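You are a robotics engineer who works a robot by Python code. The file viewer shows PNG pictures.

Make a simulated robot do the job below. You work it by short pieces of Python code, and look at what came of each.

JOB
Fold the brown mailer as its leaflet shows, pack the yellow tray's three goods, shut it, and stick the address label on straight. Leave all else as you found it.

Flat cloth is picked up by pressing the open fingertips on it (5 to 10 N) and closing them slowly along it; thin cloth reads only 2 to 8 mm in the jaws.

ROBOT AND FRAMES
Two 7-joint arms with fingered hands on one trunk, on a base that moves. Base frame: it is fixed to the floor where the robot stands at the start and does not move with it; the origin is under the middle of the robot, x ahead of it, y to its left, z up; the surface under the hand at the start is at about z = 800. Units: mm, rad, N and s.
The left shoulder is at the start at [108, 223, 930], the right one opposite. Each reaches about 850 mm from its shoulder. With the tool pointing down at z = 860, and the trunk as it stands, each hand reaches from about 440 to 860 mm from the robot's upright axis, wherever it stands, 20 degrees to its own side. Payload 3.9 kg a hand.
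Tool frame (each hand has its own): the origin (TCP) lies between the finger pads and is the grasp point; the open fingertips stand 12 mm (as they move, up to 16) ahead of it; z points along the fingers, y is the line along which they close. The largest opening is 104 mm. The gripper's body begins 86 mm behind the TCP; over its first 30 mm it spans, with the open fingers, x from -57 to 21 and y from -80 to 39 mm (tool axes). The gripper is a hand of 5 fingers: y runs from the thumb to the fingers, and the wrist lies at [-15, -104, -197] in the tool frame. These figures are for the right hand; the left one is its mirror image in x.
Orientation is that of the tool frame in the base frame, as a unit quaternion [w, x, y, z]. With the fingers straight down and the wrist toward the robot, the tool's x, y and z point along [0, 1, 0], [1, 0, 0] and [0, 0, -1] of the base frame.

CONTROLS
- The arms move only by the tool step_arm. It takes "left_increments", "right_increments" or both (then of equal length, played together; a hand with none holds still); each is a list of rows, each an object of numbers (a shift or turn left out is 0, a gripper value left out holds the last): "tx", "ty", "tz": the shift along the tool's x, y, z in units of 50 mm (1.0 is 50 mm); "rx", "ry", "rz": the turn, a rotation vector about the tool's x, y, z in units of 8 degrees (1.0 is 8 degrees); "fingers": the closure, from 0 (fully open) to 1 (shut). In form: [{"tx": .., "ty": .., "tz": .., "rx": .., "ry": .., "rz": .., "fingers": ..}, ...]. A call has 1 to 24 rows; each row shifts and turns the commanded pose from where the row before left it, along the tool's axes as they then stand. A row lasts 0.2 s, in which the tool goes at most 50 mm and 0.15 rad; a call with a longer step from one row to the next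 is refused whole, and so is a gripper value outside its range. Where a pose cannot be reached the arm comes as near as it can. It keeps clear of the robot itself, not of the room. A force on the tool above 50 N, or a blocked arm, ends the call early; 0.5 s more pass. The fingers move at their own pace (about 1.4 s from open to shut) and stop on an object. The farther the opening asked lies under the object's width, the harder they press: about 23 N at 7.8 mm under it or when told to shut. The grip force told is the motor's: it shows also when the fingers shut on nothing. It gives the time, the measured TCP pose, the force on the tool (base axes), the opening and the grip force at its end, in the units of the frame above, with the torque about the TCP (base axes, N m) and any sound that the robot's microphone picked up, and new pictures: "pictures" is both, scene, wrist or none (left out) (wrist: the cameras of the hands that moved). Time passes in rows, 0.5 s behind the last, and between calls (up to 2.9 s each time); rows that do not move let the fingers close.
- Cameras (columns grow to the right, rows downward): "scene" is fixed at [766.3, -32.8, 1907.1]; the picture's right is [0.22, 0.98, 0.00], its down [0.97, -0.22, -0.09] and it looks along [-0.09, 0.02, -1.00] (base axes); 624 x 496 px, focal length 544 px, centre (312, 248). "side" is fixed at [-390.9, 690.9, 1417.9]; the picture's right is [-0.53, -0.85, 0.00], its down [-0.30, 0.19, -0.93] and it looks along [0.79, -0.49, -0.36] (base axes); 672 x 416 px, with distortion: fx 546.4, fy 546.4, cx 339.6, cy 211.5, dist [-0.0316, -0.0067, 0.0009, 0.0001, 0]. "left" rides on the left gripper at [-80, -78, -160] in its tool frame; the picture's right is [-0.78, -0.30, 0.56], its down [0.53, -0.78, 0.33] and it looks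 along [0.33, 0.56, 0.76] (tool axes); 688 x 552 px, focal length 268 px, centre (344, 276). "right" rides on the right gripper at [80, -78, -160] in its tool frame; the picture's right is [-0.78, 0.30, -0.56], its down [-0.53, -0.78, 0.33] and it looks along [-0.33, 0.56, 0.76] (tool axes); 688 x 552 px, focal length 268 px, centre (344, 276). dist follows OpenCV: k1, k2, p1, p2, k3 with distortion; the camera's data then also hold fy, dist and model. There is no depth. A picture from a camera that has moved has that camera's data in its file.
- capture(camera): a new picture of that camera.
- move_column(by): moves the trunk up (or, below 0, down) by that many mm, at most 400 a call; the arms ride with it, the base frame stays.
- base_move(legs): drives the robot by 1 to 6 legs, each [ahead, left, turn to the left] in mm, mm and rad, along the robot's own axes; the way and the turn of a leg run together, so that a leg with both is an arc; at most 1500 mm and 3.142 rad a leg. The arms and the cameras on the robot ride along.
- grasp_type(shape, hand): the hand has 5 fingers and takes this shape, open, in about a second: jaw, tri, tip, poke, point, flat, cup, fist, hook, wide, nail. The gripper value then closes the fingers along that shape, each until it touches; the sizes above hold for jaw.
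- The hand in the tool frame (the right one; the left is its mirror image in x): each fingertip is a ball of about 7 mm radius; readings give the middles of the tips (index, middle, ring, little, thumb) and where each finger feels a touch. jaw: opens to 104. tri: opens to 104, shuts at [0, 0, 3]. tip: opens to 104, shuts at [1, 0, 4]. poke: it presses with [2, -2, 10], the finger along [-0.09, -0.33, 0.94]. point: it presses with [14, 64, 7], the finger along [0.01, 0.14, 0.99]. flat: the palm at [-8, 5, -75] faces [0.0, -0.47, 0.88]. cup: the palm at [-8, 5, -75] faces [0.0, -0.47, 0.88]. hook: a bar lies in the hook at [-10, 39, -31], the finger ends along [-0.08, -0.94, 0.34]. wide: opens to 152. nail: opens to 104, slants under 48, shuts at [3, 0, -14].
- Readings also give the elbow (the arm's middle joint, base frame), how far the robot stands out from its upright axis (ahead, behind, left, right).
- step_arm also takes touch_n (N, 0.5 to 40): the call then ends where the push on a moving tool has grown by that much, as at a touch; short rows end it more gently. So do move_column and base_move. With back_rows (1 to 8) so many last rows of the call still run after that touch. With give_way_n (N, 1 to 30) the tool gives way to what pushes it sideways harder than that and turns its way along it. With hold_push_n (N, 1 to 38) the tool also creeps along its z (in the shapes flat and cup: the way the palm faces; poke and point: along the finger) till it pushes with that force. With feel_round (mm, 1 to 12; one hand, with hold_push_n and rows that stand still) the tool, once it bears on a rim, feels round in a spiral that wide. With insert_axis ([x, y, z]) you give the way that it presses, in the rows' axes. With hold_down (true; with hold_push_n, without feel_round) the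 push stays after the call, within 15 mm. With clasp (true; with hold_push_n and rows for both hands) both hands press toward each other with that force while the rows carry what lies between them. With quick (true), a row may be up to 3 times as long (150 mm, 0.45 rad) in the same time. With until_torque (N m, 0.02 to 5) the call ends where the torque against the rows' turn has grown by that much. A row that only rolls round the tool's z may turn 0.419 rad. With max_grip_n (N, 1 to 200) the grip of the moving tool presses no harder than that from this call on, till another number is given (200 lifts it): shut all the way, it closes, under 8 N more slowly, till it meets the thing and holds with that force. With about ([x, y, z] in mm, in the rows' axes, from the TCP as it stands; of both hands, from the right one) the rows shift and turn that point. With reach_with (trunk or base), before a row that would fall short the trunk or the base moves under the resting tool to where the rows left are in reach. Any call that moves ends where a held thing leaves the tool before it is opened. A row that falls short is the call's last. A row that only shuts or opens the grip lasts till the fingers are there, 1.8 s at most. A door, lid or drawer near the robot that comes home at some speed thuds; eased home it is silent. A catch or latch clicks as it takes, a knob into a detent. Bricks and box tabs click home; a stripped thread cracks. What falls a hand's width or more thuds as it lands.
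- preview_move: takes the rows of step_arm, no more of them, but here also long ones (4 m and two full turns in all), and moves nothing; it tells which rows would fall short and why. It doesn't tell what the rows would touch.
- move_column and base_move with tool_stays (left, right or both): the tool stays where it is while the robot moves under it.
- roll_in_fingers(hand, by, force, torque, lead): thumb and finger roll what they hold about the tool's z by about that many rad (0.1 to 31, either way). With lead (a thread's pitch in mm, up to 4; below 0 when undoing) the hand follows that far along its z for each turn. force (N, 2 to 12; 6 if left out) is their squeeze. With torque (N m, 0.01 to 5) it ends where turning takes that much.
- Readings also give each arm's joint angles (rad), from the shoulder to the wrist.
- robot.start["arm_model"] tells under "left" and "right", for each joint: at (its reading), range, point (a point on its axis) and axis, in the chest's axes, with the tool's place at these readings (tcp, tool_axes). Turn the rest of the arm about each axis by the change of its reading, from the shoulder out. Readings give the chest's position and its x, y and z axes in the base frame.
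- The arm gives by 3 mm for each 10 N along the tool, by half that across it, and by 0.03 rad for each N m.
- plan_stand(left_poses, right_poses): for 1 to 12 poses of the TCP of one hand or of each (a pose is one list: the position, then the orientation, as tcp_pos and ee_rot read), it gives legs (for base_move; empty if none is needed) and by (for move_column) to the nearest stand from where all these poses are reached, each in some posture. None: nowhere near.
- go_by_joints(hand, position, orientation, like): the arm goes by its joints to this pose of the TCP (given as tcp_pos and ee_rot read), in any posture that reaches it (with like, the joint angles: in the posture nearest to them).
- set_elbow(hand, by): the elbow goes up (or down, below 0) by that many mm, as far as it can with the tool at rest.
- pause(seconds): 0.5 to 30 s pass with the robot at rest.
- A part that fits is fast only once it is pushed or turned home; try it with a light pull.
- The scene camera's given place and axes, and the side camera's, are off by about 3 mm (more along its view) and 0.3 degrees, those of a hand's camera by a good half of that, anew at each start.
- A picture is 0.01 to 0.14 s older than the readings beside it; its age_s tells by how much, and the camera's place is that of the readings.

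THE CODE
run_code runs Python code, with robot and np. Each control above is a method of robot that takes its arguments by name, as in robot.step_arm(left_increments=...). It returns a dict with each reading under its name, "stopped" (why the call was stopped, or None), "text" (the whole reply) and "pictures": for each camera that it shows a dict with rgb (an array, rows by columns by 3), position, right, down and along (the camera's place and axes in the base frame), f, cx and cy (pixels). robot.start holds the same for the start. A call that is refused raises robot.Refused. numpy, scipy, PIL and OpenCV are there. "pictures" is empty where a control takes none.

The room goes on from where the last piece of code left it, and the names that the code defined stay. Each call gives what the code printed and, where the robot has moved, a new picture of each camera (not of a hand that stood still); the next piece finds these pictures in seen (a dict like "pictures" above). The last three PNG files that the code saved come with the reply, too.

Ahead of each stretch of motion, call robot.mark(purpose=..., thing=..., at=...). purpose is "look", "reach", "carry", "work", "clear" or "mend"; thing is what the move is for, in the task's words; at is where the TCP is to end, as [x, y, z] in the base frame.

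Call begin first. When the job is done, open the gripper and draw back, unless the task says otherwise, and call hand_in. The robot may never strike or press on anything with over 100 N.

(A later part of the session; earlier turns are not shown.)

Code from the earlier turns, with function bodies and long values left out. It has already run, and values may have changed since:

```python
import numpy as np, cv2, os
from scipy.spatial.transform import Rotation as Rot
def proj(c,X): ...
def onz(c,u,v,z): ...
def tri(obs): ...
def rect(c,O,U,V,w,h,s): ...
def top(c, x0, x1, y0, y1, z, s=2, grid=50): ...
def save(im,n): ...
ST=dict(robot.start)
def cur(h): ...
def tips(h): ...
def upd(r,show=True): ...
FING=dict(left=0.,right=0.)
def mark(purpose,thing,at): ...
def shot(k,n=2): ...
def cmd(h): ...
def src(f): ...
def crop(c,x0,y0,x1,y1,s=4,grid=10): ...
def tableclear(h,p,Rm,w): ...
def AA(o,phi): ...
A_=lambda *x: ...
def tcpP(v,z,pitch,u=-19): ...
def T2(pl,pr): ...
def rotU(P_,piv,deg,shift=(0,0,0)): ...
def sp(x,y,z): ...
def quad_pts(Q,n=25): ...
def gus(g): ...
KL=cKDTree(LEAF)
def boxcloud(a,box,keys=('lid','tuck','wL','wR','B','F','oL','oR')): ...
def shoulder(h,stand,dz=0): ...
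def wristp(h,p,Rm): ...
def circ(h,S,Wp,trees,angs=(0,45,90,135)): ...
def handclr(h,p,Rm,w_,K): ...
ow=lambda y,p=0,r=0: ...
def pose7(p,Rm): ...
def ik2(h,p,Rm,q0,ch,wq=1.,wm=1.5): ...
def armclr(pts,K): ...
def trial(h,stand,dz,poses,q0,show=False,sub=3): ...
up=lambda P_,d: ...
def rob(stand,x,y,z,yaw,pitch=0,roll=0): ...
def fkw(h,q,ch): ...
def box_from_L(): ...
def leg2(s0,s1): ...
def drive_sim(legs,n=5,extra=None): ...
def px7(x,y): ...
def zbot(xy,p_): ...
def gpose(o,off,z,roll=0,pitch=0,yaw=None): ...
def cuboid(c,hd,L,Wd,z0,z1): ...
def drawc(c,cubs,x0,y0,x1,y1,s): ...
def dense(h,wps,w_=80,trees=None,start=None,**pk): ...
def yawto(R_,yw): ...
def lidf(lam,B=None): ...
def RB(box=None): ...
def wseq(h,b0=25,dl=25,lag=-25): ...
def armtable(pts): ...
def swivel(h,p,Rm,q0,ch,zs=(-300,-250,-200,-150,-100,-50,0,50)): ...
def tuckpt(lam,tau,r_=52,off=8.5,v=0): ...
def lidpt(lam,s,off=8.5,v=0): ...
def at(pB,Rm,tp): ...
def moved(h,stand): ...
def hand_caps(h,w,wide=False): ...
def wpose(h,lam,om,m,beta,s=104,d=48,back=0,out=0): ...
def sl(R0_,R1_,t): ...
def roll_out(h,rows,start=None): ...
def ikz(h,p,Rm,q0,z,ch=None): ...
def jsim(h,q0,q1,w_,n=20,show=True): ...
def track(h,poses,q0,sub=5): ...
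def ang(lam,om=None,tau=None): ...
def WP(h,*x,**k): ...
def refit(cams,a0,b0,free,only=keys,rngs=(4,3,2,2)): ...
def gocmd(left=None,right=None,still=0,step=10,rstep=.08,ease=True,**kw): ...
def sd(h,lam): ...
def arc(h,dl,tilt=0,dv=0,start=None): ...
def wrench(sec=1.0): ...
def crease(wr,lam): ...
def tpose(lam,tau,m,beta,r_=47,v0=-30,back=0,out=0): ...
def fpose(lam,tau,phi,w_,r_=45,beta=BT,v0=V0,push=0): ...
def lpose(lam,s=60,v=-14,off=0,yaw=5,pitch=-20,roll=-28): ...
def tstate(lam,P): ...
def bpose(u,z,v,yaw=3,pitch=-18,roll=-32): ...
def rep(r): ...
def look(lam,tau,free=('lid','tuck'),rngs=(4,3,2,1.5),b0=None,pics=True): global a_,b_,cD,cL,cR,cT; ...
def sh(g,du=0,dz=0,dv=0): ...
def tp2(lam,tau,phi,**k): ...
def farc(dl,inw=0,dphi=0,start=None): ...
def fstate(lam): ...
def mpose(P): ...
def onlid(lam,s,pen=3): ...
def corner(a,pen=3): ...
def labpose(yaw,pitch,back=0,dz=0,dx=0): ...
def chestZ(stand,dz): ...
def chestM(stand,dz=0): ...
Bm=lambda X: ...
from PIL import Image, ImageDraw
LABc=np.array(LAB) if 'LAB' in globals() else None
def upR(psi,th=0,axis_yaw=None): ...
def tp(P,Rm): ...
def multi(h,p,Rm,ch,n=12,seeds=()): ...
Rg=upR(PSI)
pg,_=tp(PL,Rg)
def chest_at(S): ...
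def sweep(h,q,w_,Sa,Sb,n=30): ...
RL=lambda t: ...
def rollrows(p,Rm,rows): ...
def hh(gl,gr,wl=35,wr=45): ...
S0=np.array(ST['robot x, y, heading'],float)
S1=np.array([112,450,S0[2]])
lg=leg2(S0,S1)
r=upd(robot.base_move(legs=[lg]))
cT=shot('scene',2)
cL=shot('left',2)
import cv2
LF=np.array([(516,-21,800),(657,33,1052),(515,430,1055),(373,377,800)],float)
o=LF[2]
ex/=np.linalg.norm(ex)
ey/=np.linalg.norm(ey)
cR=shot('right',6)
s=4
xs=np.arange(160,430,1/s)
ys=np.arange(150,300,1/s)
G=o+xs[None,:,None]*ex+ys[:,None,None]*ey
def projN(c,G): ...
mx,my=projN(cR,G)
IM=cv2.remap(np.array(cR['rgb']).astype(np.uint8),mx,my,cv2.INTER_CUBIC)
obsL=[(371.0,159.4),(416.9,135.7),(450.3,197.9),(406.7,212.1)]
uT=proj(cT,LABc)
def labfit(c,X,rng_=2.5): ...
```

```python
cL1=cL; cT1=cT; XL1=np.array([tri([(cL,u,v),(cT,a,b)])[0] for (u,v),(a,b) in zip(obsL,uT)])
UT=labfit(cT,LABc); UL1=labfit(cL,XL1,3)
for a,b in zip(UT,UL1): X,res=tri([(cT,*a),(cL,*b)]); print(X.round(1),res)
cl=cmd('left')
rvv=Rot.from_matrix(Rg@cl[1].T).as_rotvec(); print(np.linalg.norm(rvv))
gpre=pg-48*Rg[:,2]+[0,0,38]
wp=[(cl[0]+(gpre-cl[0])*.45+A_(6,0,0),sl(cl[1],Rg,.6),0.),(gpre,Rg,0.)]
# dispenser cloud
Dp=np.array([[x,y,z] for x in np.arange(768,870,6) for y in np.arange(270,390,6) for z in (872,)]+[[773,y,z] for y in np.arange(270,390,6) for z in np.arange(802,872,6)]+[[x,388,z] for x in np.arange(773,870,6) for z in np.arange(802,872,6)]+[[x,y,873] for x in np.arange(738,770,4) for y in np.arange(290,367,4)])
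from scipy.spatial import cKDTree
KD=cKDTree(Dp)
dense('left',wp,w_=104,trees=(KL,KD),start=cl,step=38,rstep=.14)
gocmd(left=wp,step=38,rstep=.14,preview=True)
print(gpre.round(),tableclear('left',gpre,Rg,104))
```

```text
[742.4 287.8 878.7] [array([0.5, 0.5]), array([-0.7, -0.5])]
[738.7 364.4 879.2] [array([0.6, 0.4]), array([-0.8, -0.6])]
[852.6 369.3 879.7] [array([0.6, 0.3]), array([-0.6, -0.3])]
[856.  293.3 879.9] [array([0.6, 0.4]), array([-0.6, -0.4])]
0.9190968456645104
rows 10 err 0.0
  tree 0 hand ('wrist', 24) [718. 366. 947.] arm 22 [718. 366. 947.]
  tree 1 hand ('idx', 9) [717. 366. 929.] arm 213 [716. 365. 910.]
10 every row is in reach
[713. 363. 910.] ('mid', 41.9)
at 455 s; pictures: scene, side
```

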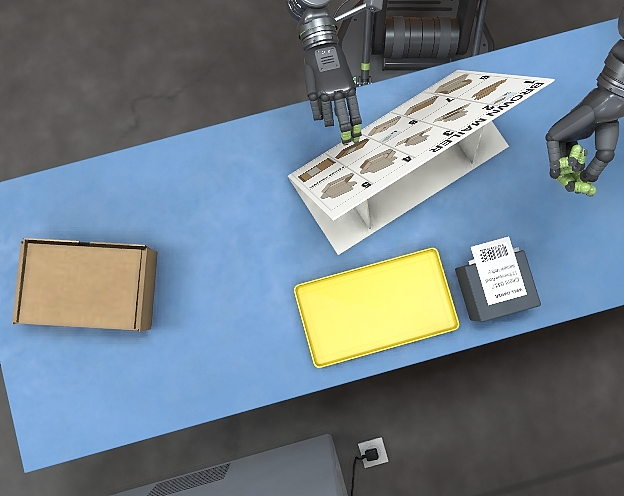

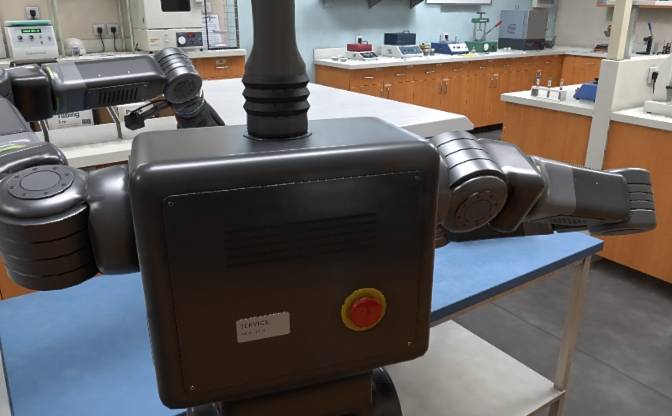

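```python
for gp,ps in(((712,392,915),-48),((712,400,915),-50),((716,405,915),-52)):
    gp=A_(*gp); Rp=upR(ps)
    wp=[(cl[0]+(gp-cl[0])*.45+A_(8,14,0),sl(cl[1],Rp,.55),0.),(gp,Rp,0.)]
    dense('left',wp,w_=104,trees=(KL,KD),start=cl,step=38,rstep=.14)
    cam=gp+Rp@A_(-80,-78,-160); c2=dict(position=cam,right=Rp@A_(-.78,-.3,.56),down=Rp@A_(.53,-.78,.33),along=Rp@A_(.33,.56,.76),f=268,cx=344,cy=276); print(proj(c2,LABc).round())
```

```text
rows 10 err 0.0
  tree 0 hand ('wrist', 65) [720. 397. 971.] arm 64 [720. 397. 971.]
  tree 1 hand ('mid', 26) [717. 396. 934.] arm 231 [716. 394. 915.]
[[350. 326.]
 [357. 289.]
 [467. 265.]
 [440. 304.]]
rows 10 err 0.0
  tree 0 hand ('flange', 73) [ 722.  401. 1006.] arm 73 [720. 401. 988.]
  tree 1 hand ('mid', 30) [717. 402. 935.] arm 236 [716. 402. 915.]
[[352. 328.]
 [357. 293.]
 [466. 267.]
 [442. 305.]]
rows 10 err 0.0
  tree 0 hand ('palm', 78) [ 723.  400. 1078.] arm 83 [723. 405. 989.]
  tree 1 hand ('mid', 32) [721. 407. 935.] arm 238 [720. 407. 915.]
[[352. 329.]
 [354. 296.]
 [464. 268.]
 [442. 305.]]
at 455 s; pictures: none, as the robot has not moved
```

```python
gp=A_(712,392,915); Rp=upR(-48)
wp=[(cl[0]+(gp-cl[0])*.45+A_(8,14,0),sl(cl[1],Rp,.55),0.),(gp,Rp,0.)]
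mark('reach','address label',gp)
r=gocmd(left=wp,step=36,rstep=.14)
print(ST['left_fingertips'],ST['left_grip_width'],np.round(ST['left_joint angles'],2),ST['left_elbow'],cur('left')[0].round(1))
cL=shot('left',3); cT=shot('scene',2)
im=crop(cL,320,230,500,370,s=6); 
for X,col in((LABc,(255,0,0)),(XL1,(0,255,0))):
    U=(proj(cL,X)-[320,230])*6; cv2.polylines(im,[U.round().astype(np.int32)],True,col,1)
save(im,'a.png')
```

```text
t 457.4 stopped: None
  l tcpB [-177.1  818.9  115.1] F [ 0.3  0.3 -0.1] w 103.9 gf 0.1 idx [-169.2  825.    56.7] th [-175.7  817.8  175.4]
  r tcpB [-296.8  474.2  184.6] F [ 0.2  0.2 -0.1] w 45.9 gf 0.1 idx [-275.6  489.3  202.1] th [-315.5  469.6  161.7]
   | left joints allow a turn about the tool's z of: [2.967, -5.411]
[[-9.7, 58.4, 3.3], [9.2, 59.2, 4.2], [25.4, -7.8, -56.1], [35.9, -8.5, -61.5], [0.6, -60.3, 2.0]] 103.9 [ 1.39  0.61 -1.93  1.59  0.36 -0.42 -1.89] [474.1, 782.4, 1157.9] [711.5 390.2 915.5]
at 457 s; pictures: scene, left, side, a.png
```

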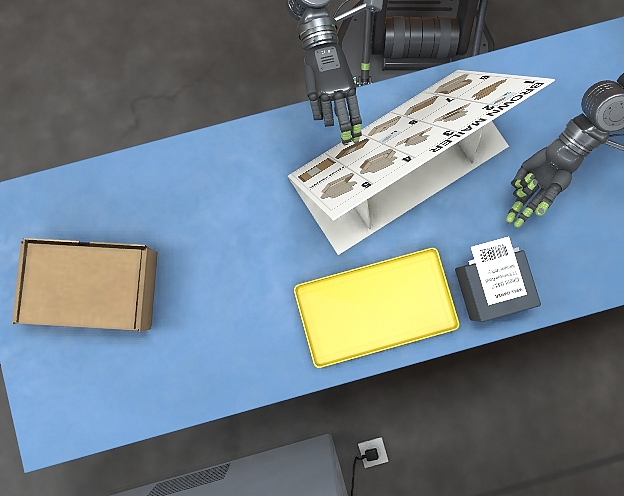

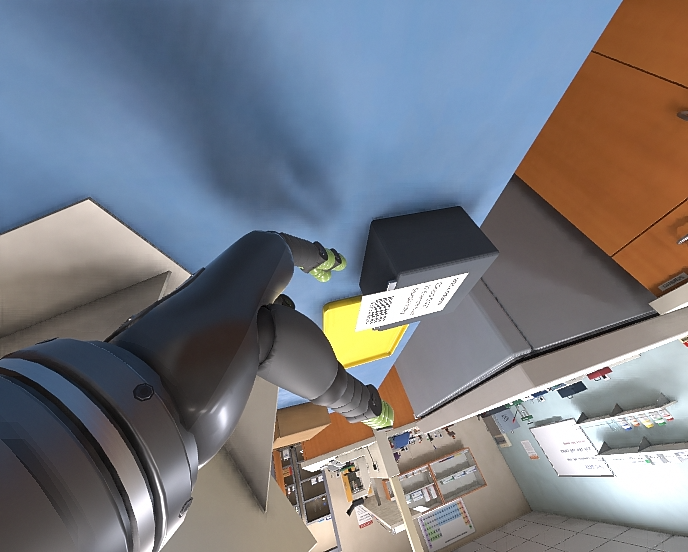

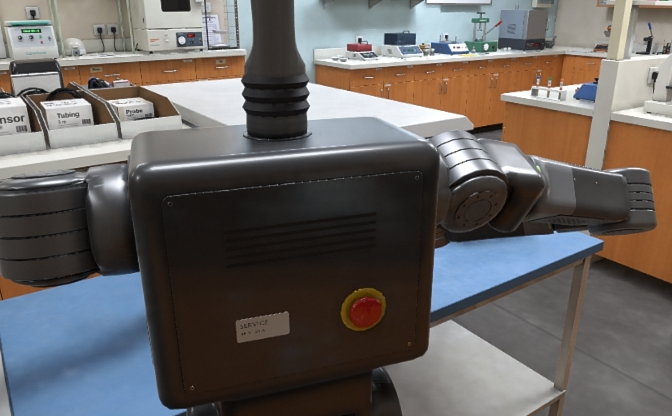

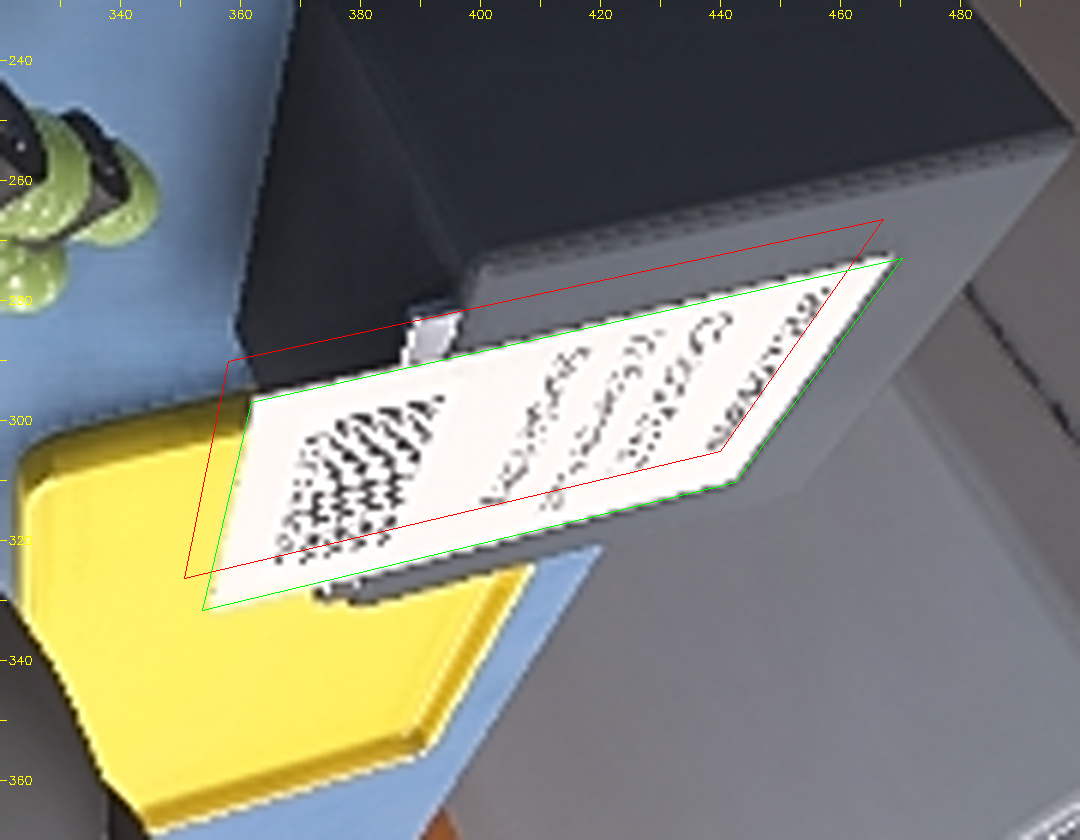

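```python
cL2=cL
UL2=labfit(cL2,XL1,3); print(UL2.round(1))
X4=[]
for a,b,c_ in zip(UL1,UL2,UT):
    X,res=tri([(cL1,*a),(cL2,*b)]); X4.append(X); print(X.round(1),res,'| with scene',tri([(cL1,*a),(cL2,*b),(cT1,*c_)])[0].round(1))
X4=np.array(X4); print([np.linalg.norm(X4[i]-X4[i-1]).round(1) for i in range(4)])
# bar's left end: top-front and top-rear corners
for (u1,v1),(u2,v2) in [((350+583/7,105+293/7),(320+413/6,230+318/6)),((350+598/7,105+325/7),(320+461/6,230+311/6)),((350+655/7,105+312/7),(320+480/6,230+267/6))]:
    X,res=tri([(cL1,u1,v1),(cL2,u2,v2)]); print(X.round(1),res)
save(top(cL2,720,880,260,400,878.5,s=6,grid=10),'a.png'); save(top(cL1,720,880,260,400,878.5,s=6,grid=10),'b.png')
```

```text
[[354.3 332.9]
 [362.2 296.9]
 [469.2 272.6]
 [442.3 310.1]]
[742.6 288.9 879.4] [array([-0.2, -0.4]), array([0.5, 0.1])] | with scene [742.4 287.8 878.8]
[739.1 365.  879.2] [array([-0.2, -0.5]), array([0.7, 0.1])] | with scene [738.7 364.5 878.9]
[853.1 369.5 879.2] [array([-0.3, -0.3]), array([ 0.8, -0.1])] | with scene [852.6 369.3 879.2]
[856.8 293.6 879.4] [array([-0.3, -0.3]), array([0.7, 0. ])] | with scene [856.2 293.3 879.4]
[np.float64(114.3), np.float64(76.2), np.float64(114.1), np.float64(76.0)]
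[763.  377.9 878.2] [array([-0.3, -0.6]), array([1.1, 0. ])]
[770.3 378.1 878.8] [array([-0.3, -0.5]), array([0.9, 0. ])]
[771.5 388.3 878.5] [array([-0.6, -1.1]), array([1.9, 0. ])]
at 457 s; pictures: a.png, b.png
```

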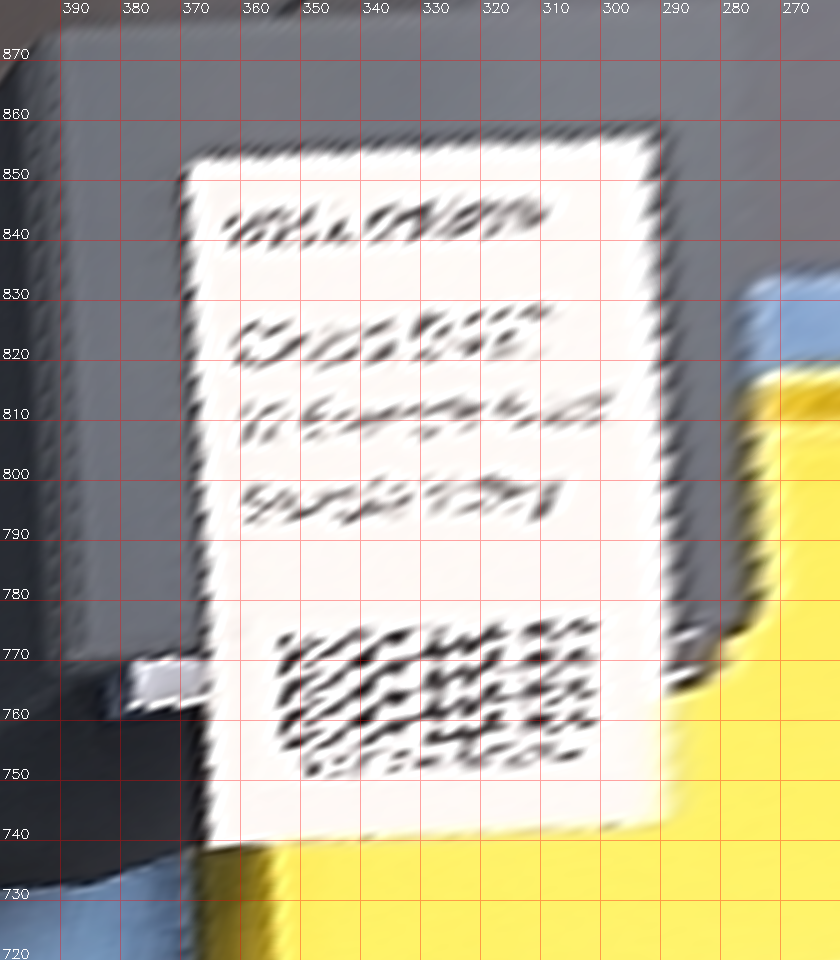

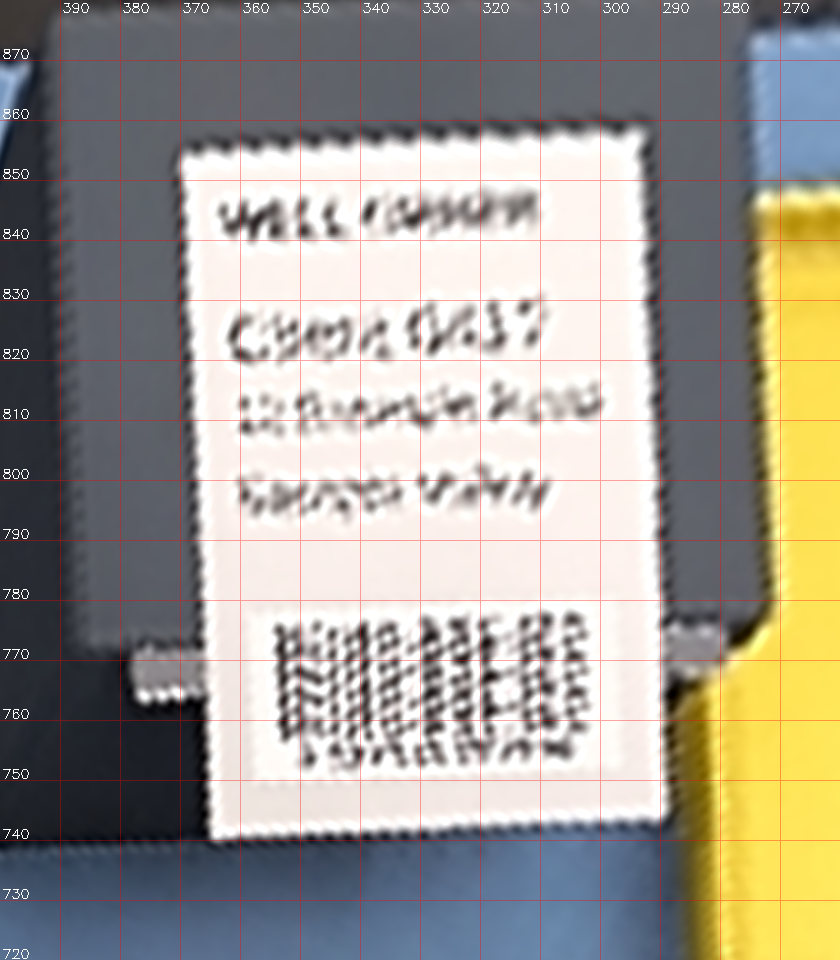

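```python
LB=np.array([[742.5,288.6,879.2],[739.0,364.8,879.2],[852.9,369.5,879.2],[856.5,293.5,879.2]])
M0=(LB[0]+LB[1])/2; la=(LB[2]+LB[3])/2-M0; la/=np.linalg.norm(la); lb=np.cross([0,0,1],la); print(M0,np.degrees(np.arctan2(la[1],la[0])))
def tipsdraw(c,h,box,s=8):
    im=crop(c,*box,s=s)
    for t in tips(h)[[0,1,4]]:
        u=(proj(c,t)-box[:2])*s; rr=7*c['f']/((t-c['position'])@c['along'])*s; cv2.circle(im,tuple(int(x) for x in u),int(rr),(255,0,0),1)
    return im
save(np.hstack([tipsdraw(cL2,'left',(295,235,355,295)),tipsdraw(cL2,'left',(350,385,410,445))]),'a.png')
Dp=np.array([M0+a*la+b*lb+[0,0,z] for a in np.arange(32,135,4) for b in np.arange(-60,61,4) for z in(-1,)]+[M0+32*la+b*lb+[0,0,z] for b in np.arange(-60,61,3) for z in np.arange(-78,0,3)]+[M0+a*la+60*lb+[0,0,z] for a in np.arange(32,135,4) for z in np.arange(-78,0,4)]+[M0+a*la+b*lb+[0,0,z] for a in(24,28) for b in np.arange(-51,52,2) for z in(-1,-4)])
KD=cKDTree(Dp); KLab=cKDTree(np.array([M0+a*la+b*lb for a in np.arange(0,114,2) for b in np.arange(-38,39,2)]))
for ps,off in((-45,14),(-45,18),(-40,16)):
    Rg=upR(ps); PL=M0+10.7*la+off*lb; pg=PL-3.5*Rg[:,2]
    wp=[(pg-40*Rg[:,2]+A_(3,10,4),sl(Rp,Rg,.6),.62),(pg-14*Rg[:,2],Rg,.72),(pg,Rg,.72)]
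    print(ps,off); dense('left',wp,w_=30,trees=(KL,KD,KLab),step=18)
    print([handclr('left',pg+d,Rg,0,KL) for d in([0,0,0],[0,0,40],[0,0,80],[-30,0,20])])
```

```text
[740.75 326.7  879.2 ] 2.412086430527986
-45 14
rows 8 err 0.0
  tree 0 hand ('wrist', 72) [742. 350. 879.] arm 68 [742. 350. 879.]
  tree 1 hand ('idx', 8) [748. 344. 879.] arm 172 [748. 344. 879.]
  tree 2 hand ('idx', 14) [732. 365. 880.] arm 161 [748. 344. 879.]
[('wrist', 74), ('wrist', 56), ('wrist', 51), ('wrist', 42)]
-45 18
rows 8 err 0.0
  tree 0 hand ('wrist', 74) [742. 354. 879.] arm 70 [742. 354. 879.]
  tree 1 hand ('idx', 8) [748. 348. 879.] arm 174 [748. 348. 879.]
  tree 2 hand ('idx', 14) [737. 362. 880.] arm 163 [748. 348. 879.]
[('wrist', 76), ('wrist', 58), ('wrist', 53), ('wrist', 44)]
-40 16
rows 8 err 0.0
  tree 0 hand ('wrist', 58) [741. 351. 879.] arm 54 [741. 351. 879.]
  tree 1 hand ('idx', 8) [748. 346. 879.] arm 176 [748. 346. 879.]
  tree 2 hand ('idx', 14) [730. 365. 880.] arm 163 [748. 346. 879.]
[('wrist', 61), ('wrist', 42), ('wrist', 36), ('wrist', 29)]
at 457 s; pictures: a.png
```

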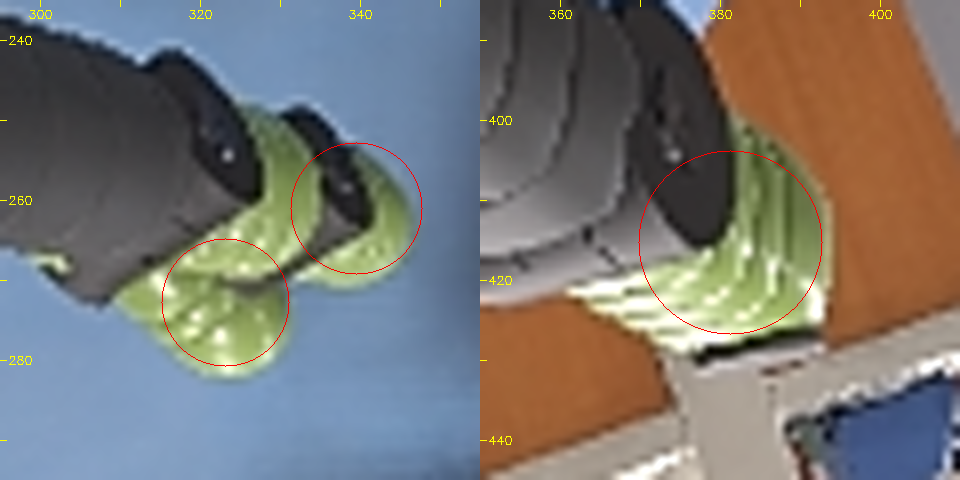

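```python
Rg=upR(-45); PL=M0+10.7*la+14*lb; pg=PL-3.5*Rg[:,2]
wp=[(pg-40*Rg[:,2]+A_(3,10,4),sl(Rp,Rg,.6),.62),(pg-14*Rg[:,2],Rg,.74),(pg,Rg,.78)]
mark('reach','address label',pg)
r=gocmd(left=wp,step=16,max_grip_n=8)
Lm=lambda X: np.array([[(x-M0)@la,(x-M0)@lb,x[2]-M0[2]] for x in np.atleast_2d(X)])
print(Lm(tips('left')).round(1),ST['left_fingertips'],ST['left_grip_width'],Lm(cur('left')[0]-pg+M0).round(1))
cL=shot('left',3); cT=shot('scene',2)
im=tipsdraw(cL,'left',(280,250,500,400),s=5); U=(proj(cL,LB)-[280,250])*5; cv2.polylines(im,[U.round().astype(np.int32)],True,(0,255,0),1); save(im,'a.png')
save(tipsdraw(cT,'left',(450,200,560,330),s=7),'b.png')
```

```text
t 459.6 stopped: None
  l tcpB [-128.1  784.8   79.2] F [ 0.6 -1.3  0.5] w 23.8 gf 1.1 idx [-120.2  790.9   62. ] th [-125.4  783.    97.6]
  r tcpB [-296.6  474.3  184.4] F [-0.1 -0.   0. ] w 45.9 gf 0.1 idx [-275.4  489.3  201.9] th [-315.3  469.6  161.5]
   | left joints allow a turn about the tool's z of: [2.443, -1.745]
[[ 18.3  19.9 -16.8]
 [  4.8   9.6 -18.7]
 [-47.9  40.5   8.3]
 [-60.2  36.5   7.9]
 [ 10.9  14.   18.8]] [[-9.1, 17.2, 4.1], [7.9, 19.1, 2.5], [25.4, -7.8, -56.1], [37.1, -7.4, -61.5], [0.2, -18.4, 3.2]] 23.8 [[0.5 0.1 0.4]]
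at 460 s; pictures: scene, left, side, a.png, b.png
```

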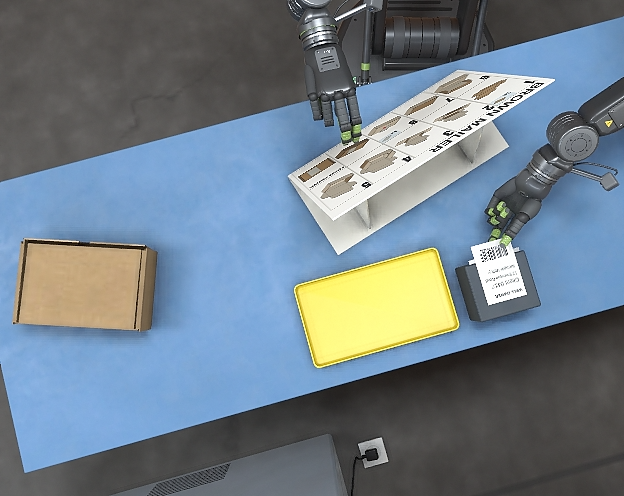

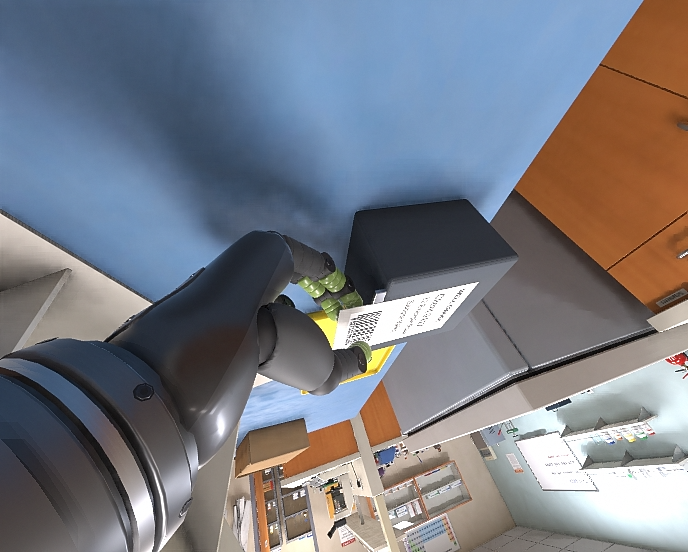

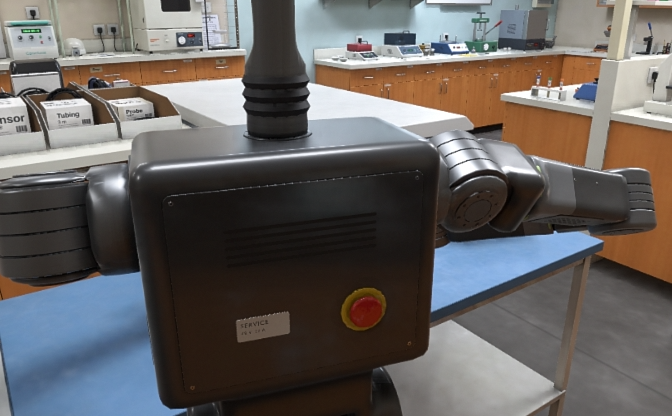

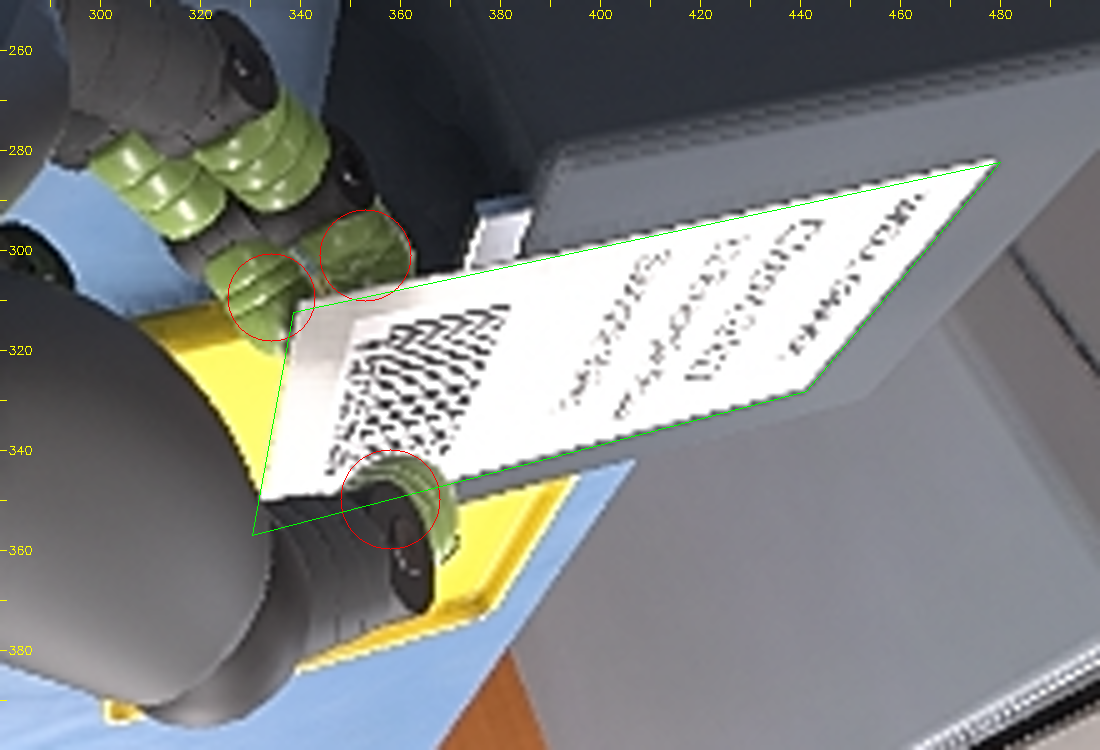

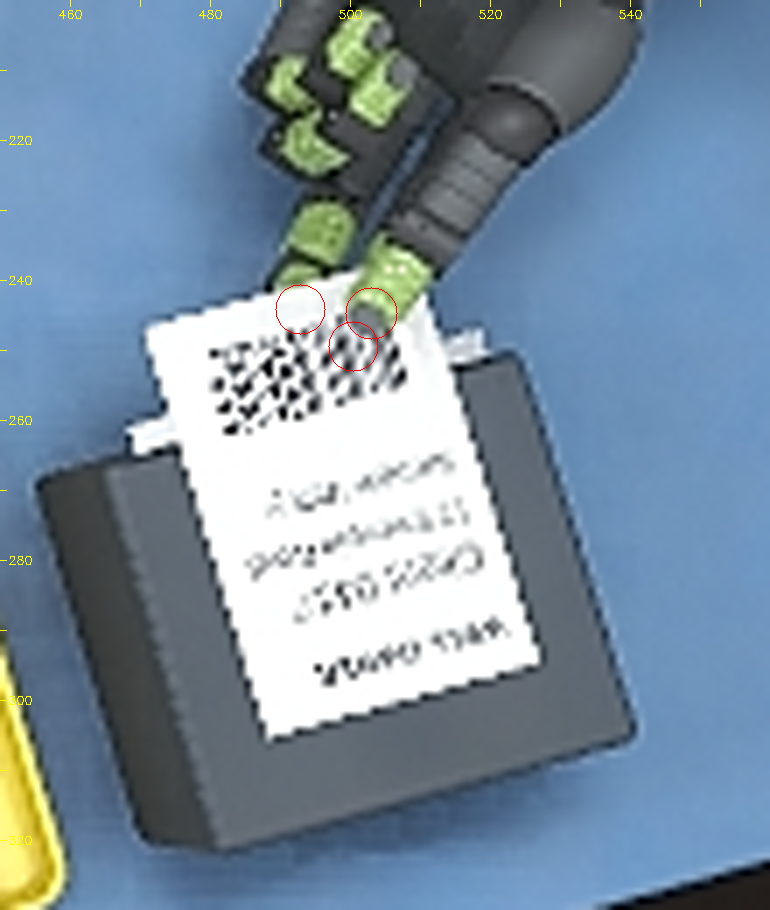

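```python
cl=cmd('left'); d=cl[1].T@(-0.9*la+A_(0,0,-.3))/50
mark('reach','address label',cl[0])
r=upd(robot.step_arm(left_increments=[{'tx':d[0],'ty':d[1],'tz':d[2],'fingers':.9},{'fingers':1.0},{'tx':0.},{'tx':0.}],max_grip_n=8)); FING['left']=1.
print(Lm(tips('left')).round(1),ST['left_fingertips'],ST['left_grip_width'],r.get('left_mean force'),r.get('left_moment'),r.get('left_touch'))
cL=shot('left',3); cT=shot('scene',2)
im=tipsdraw(cL,'left',(280,250,500,400),s=5); U=(proj(cL,LB)-[280,250])*5; cv2.polylines(im,[U.round().astype(np.int32)],True,(0,255,0),1); save(im,'a.png')
```

```text
t 462.5 stopped: None
  l tcpB [-129.5  785.3   78.2] F [ 0.3 -0.2 -1.6] w 0.0 gf 8.0 idx [-122.1  791.8   72.6] th [-127.5  785.1   84.3]
  r tcpB [-294.9  476.1  185.9] F [0.2 0.2 0.2] w 45.9 gf 0.1 idx [-273.6  491.1  203.4] th [-313.5  471.4  163. ]
   | left_mean force: [0.5, -0.23, -0.12]
   | left_touch: [[-10.6, 2.7, 7.8], [9.0, 1.6, 4.0], -, -, [0.0, -0.5, 2.1]]
   | right_mean force: [-0.24, -0.19, -0.13]
   | left joints allow a turn about the tool's z of: [2.443, -1.745]
[[ 16.8  21.3  -6.2]
 [  3.6   8.2  -6.9]
 [-54.6  47.4   5.8]
 [-66.8  44.    5.8]
 [  9.5  16.8   5.5]] [[-9.2, 5.6, 3.5], [9.4, 6.2, 4.2], [25.4, -6.0, -64.3], [36.7, -6.0, -70.1], [-0.8, -6.1, 1.8]] 0.0 [0.5, -0.23, -0.12] [0.02, 0.05, 0.0] [[-10.6, 2.7, 7.8], [9.0, 1.6, 4.0], None, None, [0.0, -0.5, 2.1]]
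at 463 s; pictures: scene, left, side, a.png
```

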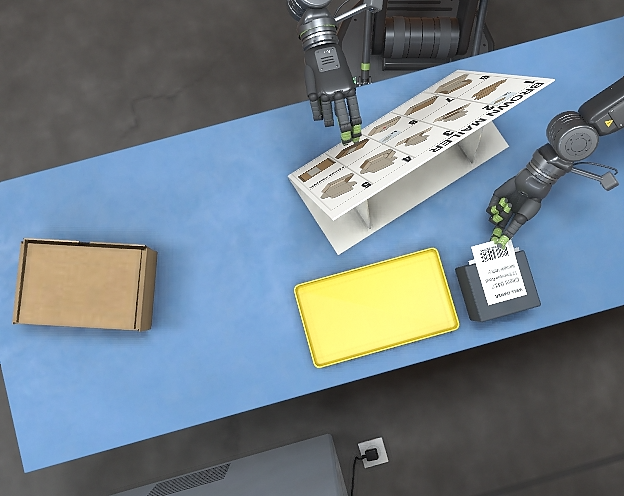

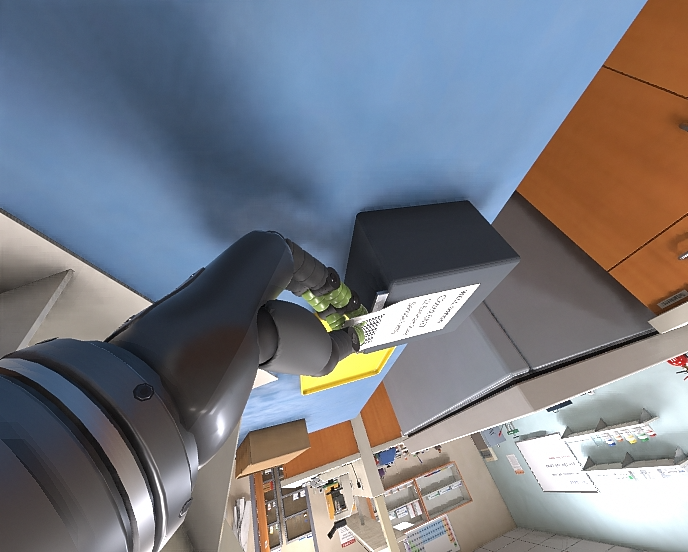

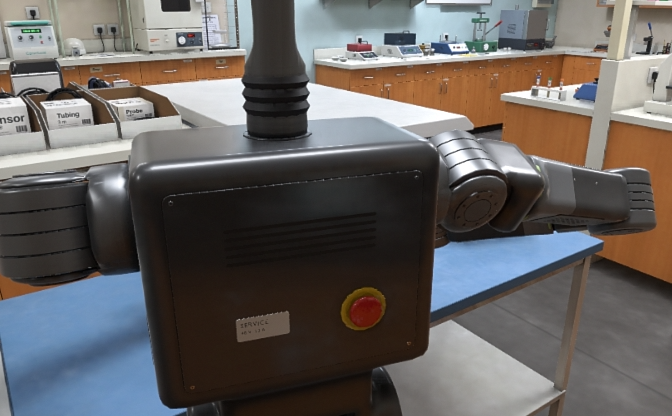

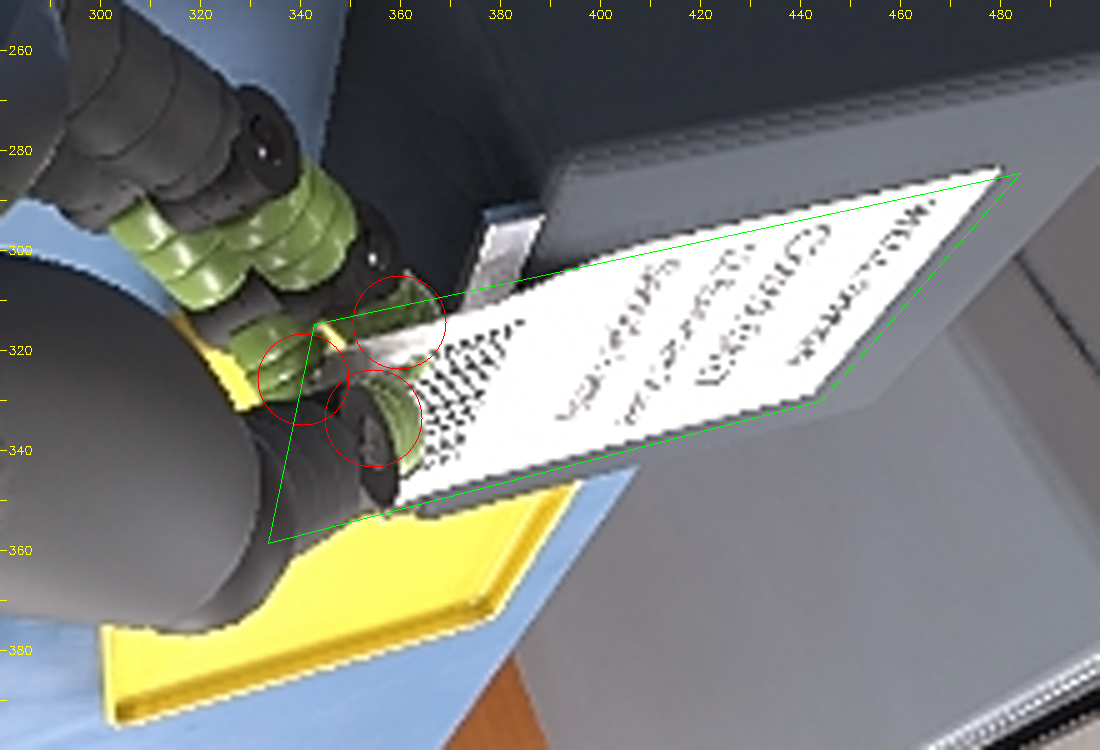

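```python
cL=shot('left',4); cT=shot('scene',4)
save(crop(cL,320,270,490,365,s=7),'a.png')
im=crop(cT,455,220,545,325,s=9); U=(proj(cT,LB)-[455,220])*9; cv2.polylines(im,[U.round().astype(np.int32)],True,(0,255,0),1); save(im,'b.png')
print(cur('left')[0].round(1),(cur('left')[1].T@Rg).round(3))
```

```text
[747.7 344.6 878.6] [[ 1.     0.003  0.004]
 [-0.003  1.    -0.008]
 [-0.004  0.008  1.   ]]
at 463 s; pictures: a.png, b.png
```

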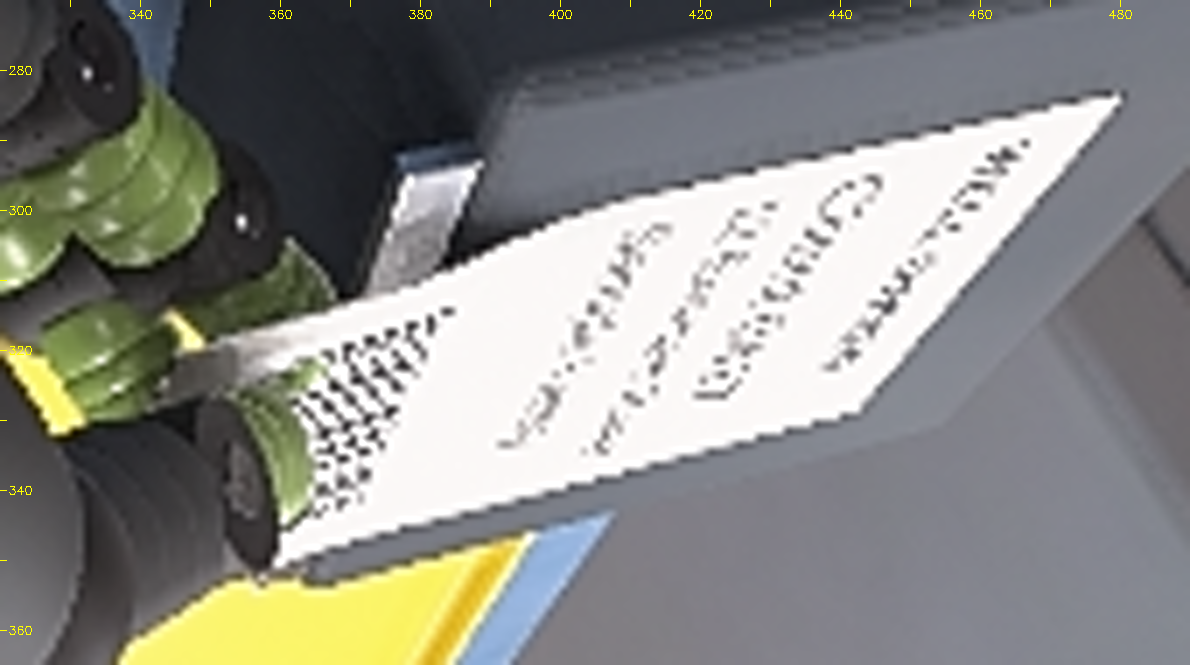

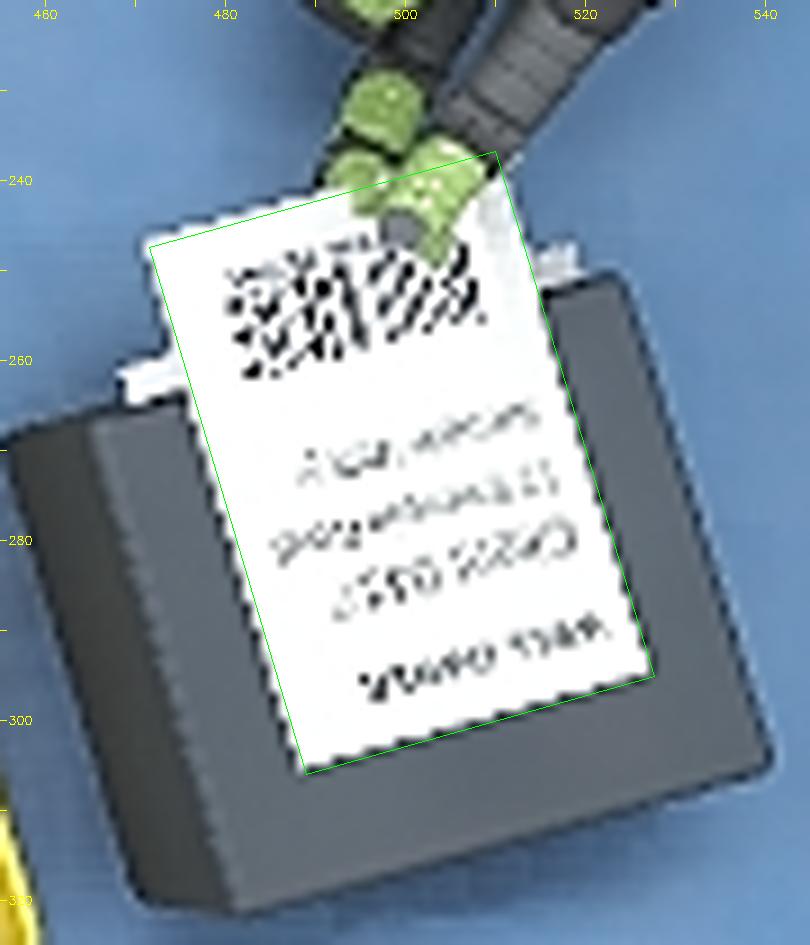

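```python
cl=cmd('left'); TPL=A_(0,0,3.3); P0=cl[0]+cl[1]@TPL; Rg0=cl[1]
def peel(a,h,th): Rm=Rot.from_rotvec(np.radians(th)*lb).as_matrix()@Rg0; return P0+a*la+[0,0,h]-Rm@TPL,Rm
wp=[peel(0,8,6),peel(1.5,16,11),peel(3.5,24,15)]
mark('work','address label',peel(14,70,20)[0])
r=gocmd(left=wp,step=5,still=2,touch_n=4)
print(ST['left_fingertips'],ST['left_grip_width'],r.get('left_mean force'),r.get('left_moment'),r.get('left_touch'))
cL=shot('left',3); cT=shot('scene',3)
save(crop(cL,320,220,520,380,s=6),'a.png')
im=crop(cT,455,220,545,325,s=9); U=(proj(cT,LB)-[455,220])*9; cv2.polylines(im,[U.round().astype(np.int32)],True,(0,255,0),1); save(im,'b.png')
```

```text
t 463.6 stopped: stopped in row 3 (left hand): the force on the tool changed by as much as was asked; the commanded pose now lies on the row's line, as far along as the tool got
  l tcpB [-129.3  784.1   79.4] F [-0.8 -0.4 -2.9] w 0.0 gf 8.2 idx [-120.6  790.3   72.8] th [-126.6  781.7   83.6]
  r tcpB [-295.   475.9  185.9] F [0.6 0.5 0. ] w 45.9 gf 0.0 idx [-273.8  491.   203.4] th [-313.7  471.3  163. ]
   | left_touch: [[-13.0, 4.7, 8.6], [8.9, 1.4, 3.7], -, -, [0.3, -0.1, 2.9]]
   | left joints allow a turn about the tool's z of: [2.618, -1.92]
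   | stopped in row 3 (left hand): the force on the tool changed by as much as was asked; the commanded pose now lies on the row's line, as far along as the tool got
[[-9.7, 6.3, 4.8], [9.4, 6.2, 4.2], [26.7, -4.1, -66.1], [37.1, -5.9, -70.6], [0.9, -4.3, 3.4]] 0.0 None [0.0, 0.09, -0.02] [[-13.0, 4.7, 8.6], [8.9, 1.4, 3.7], None, None, [0.3, -0.1, 2.9]]
at 464 s; pictures: scene, left, side, a.png, b.png
```

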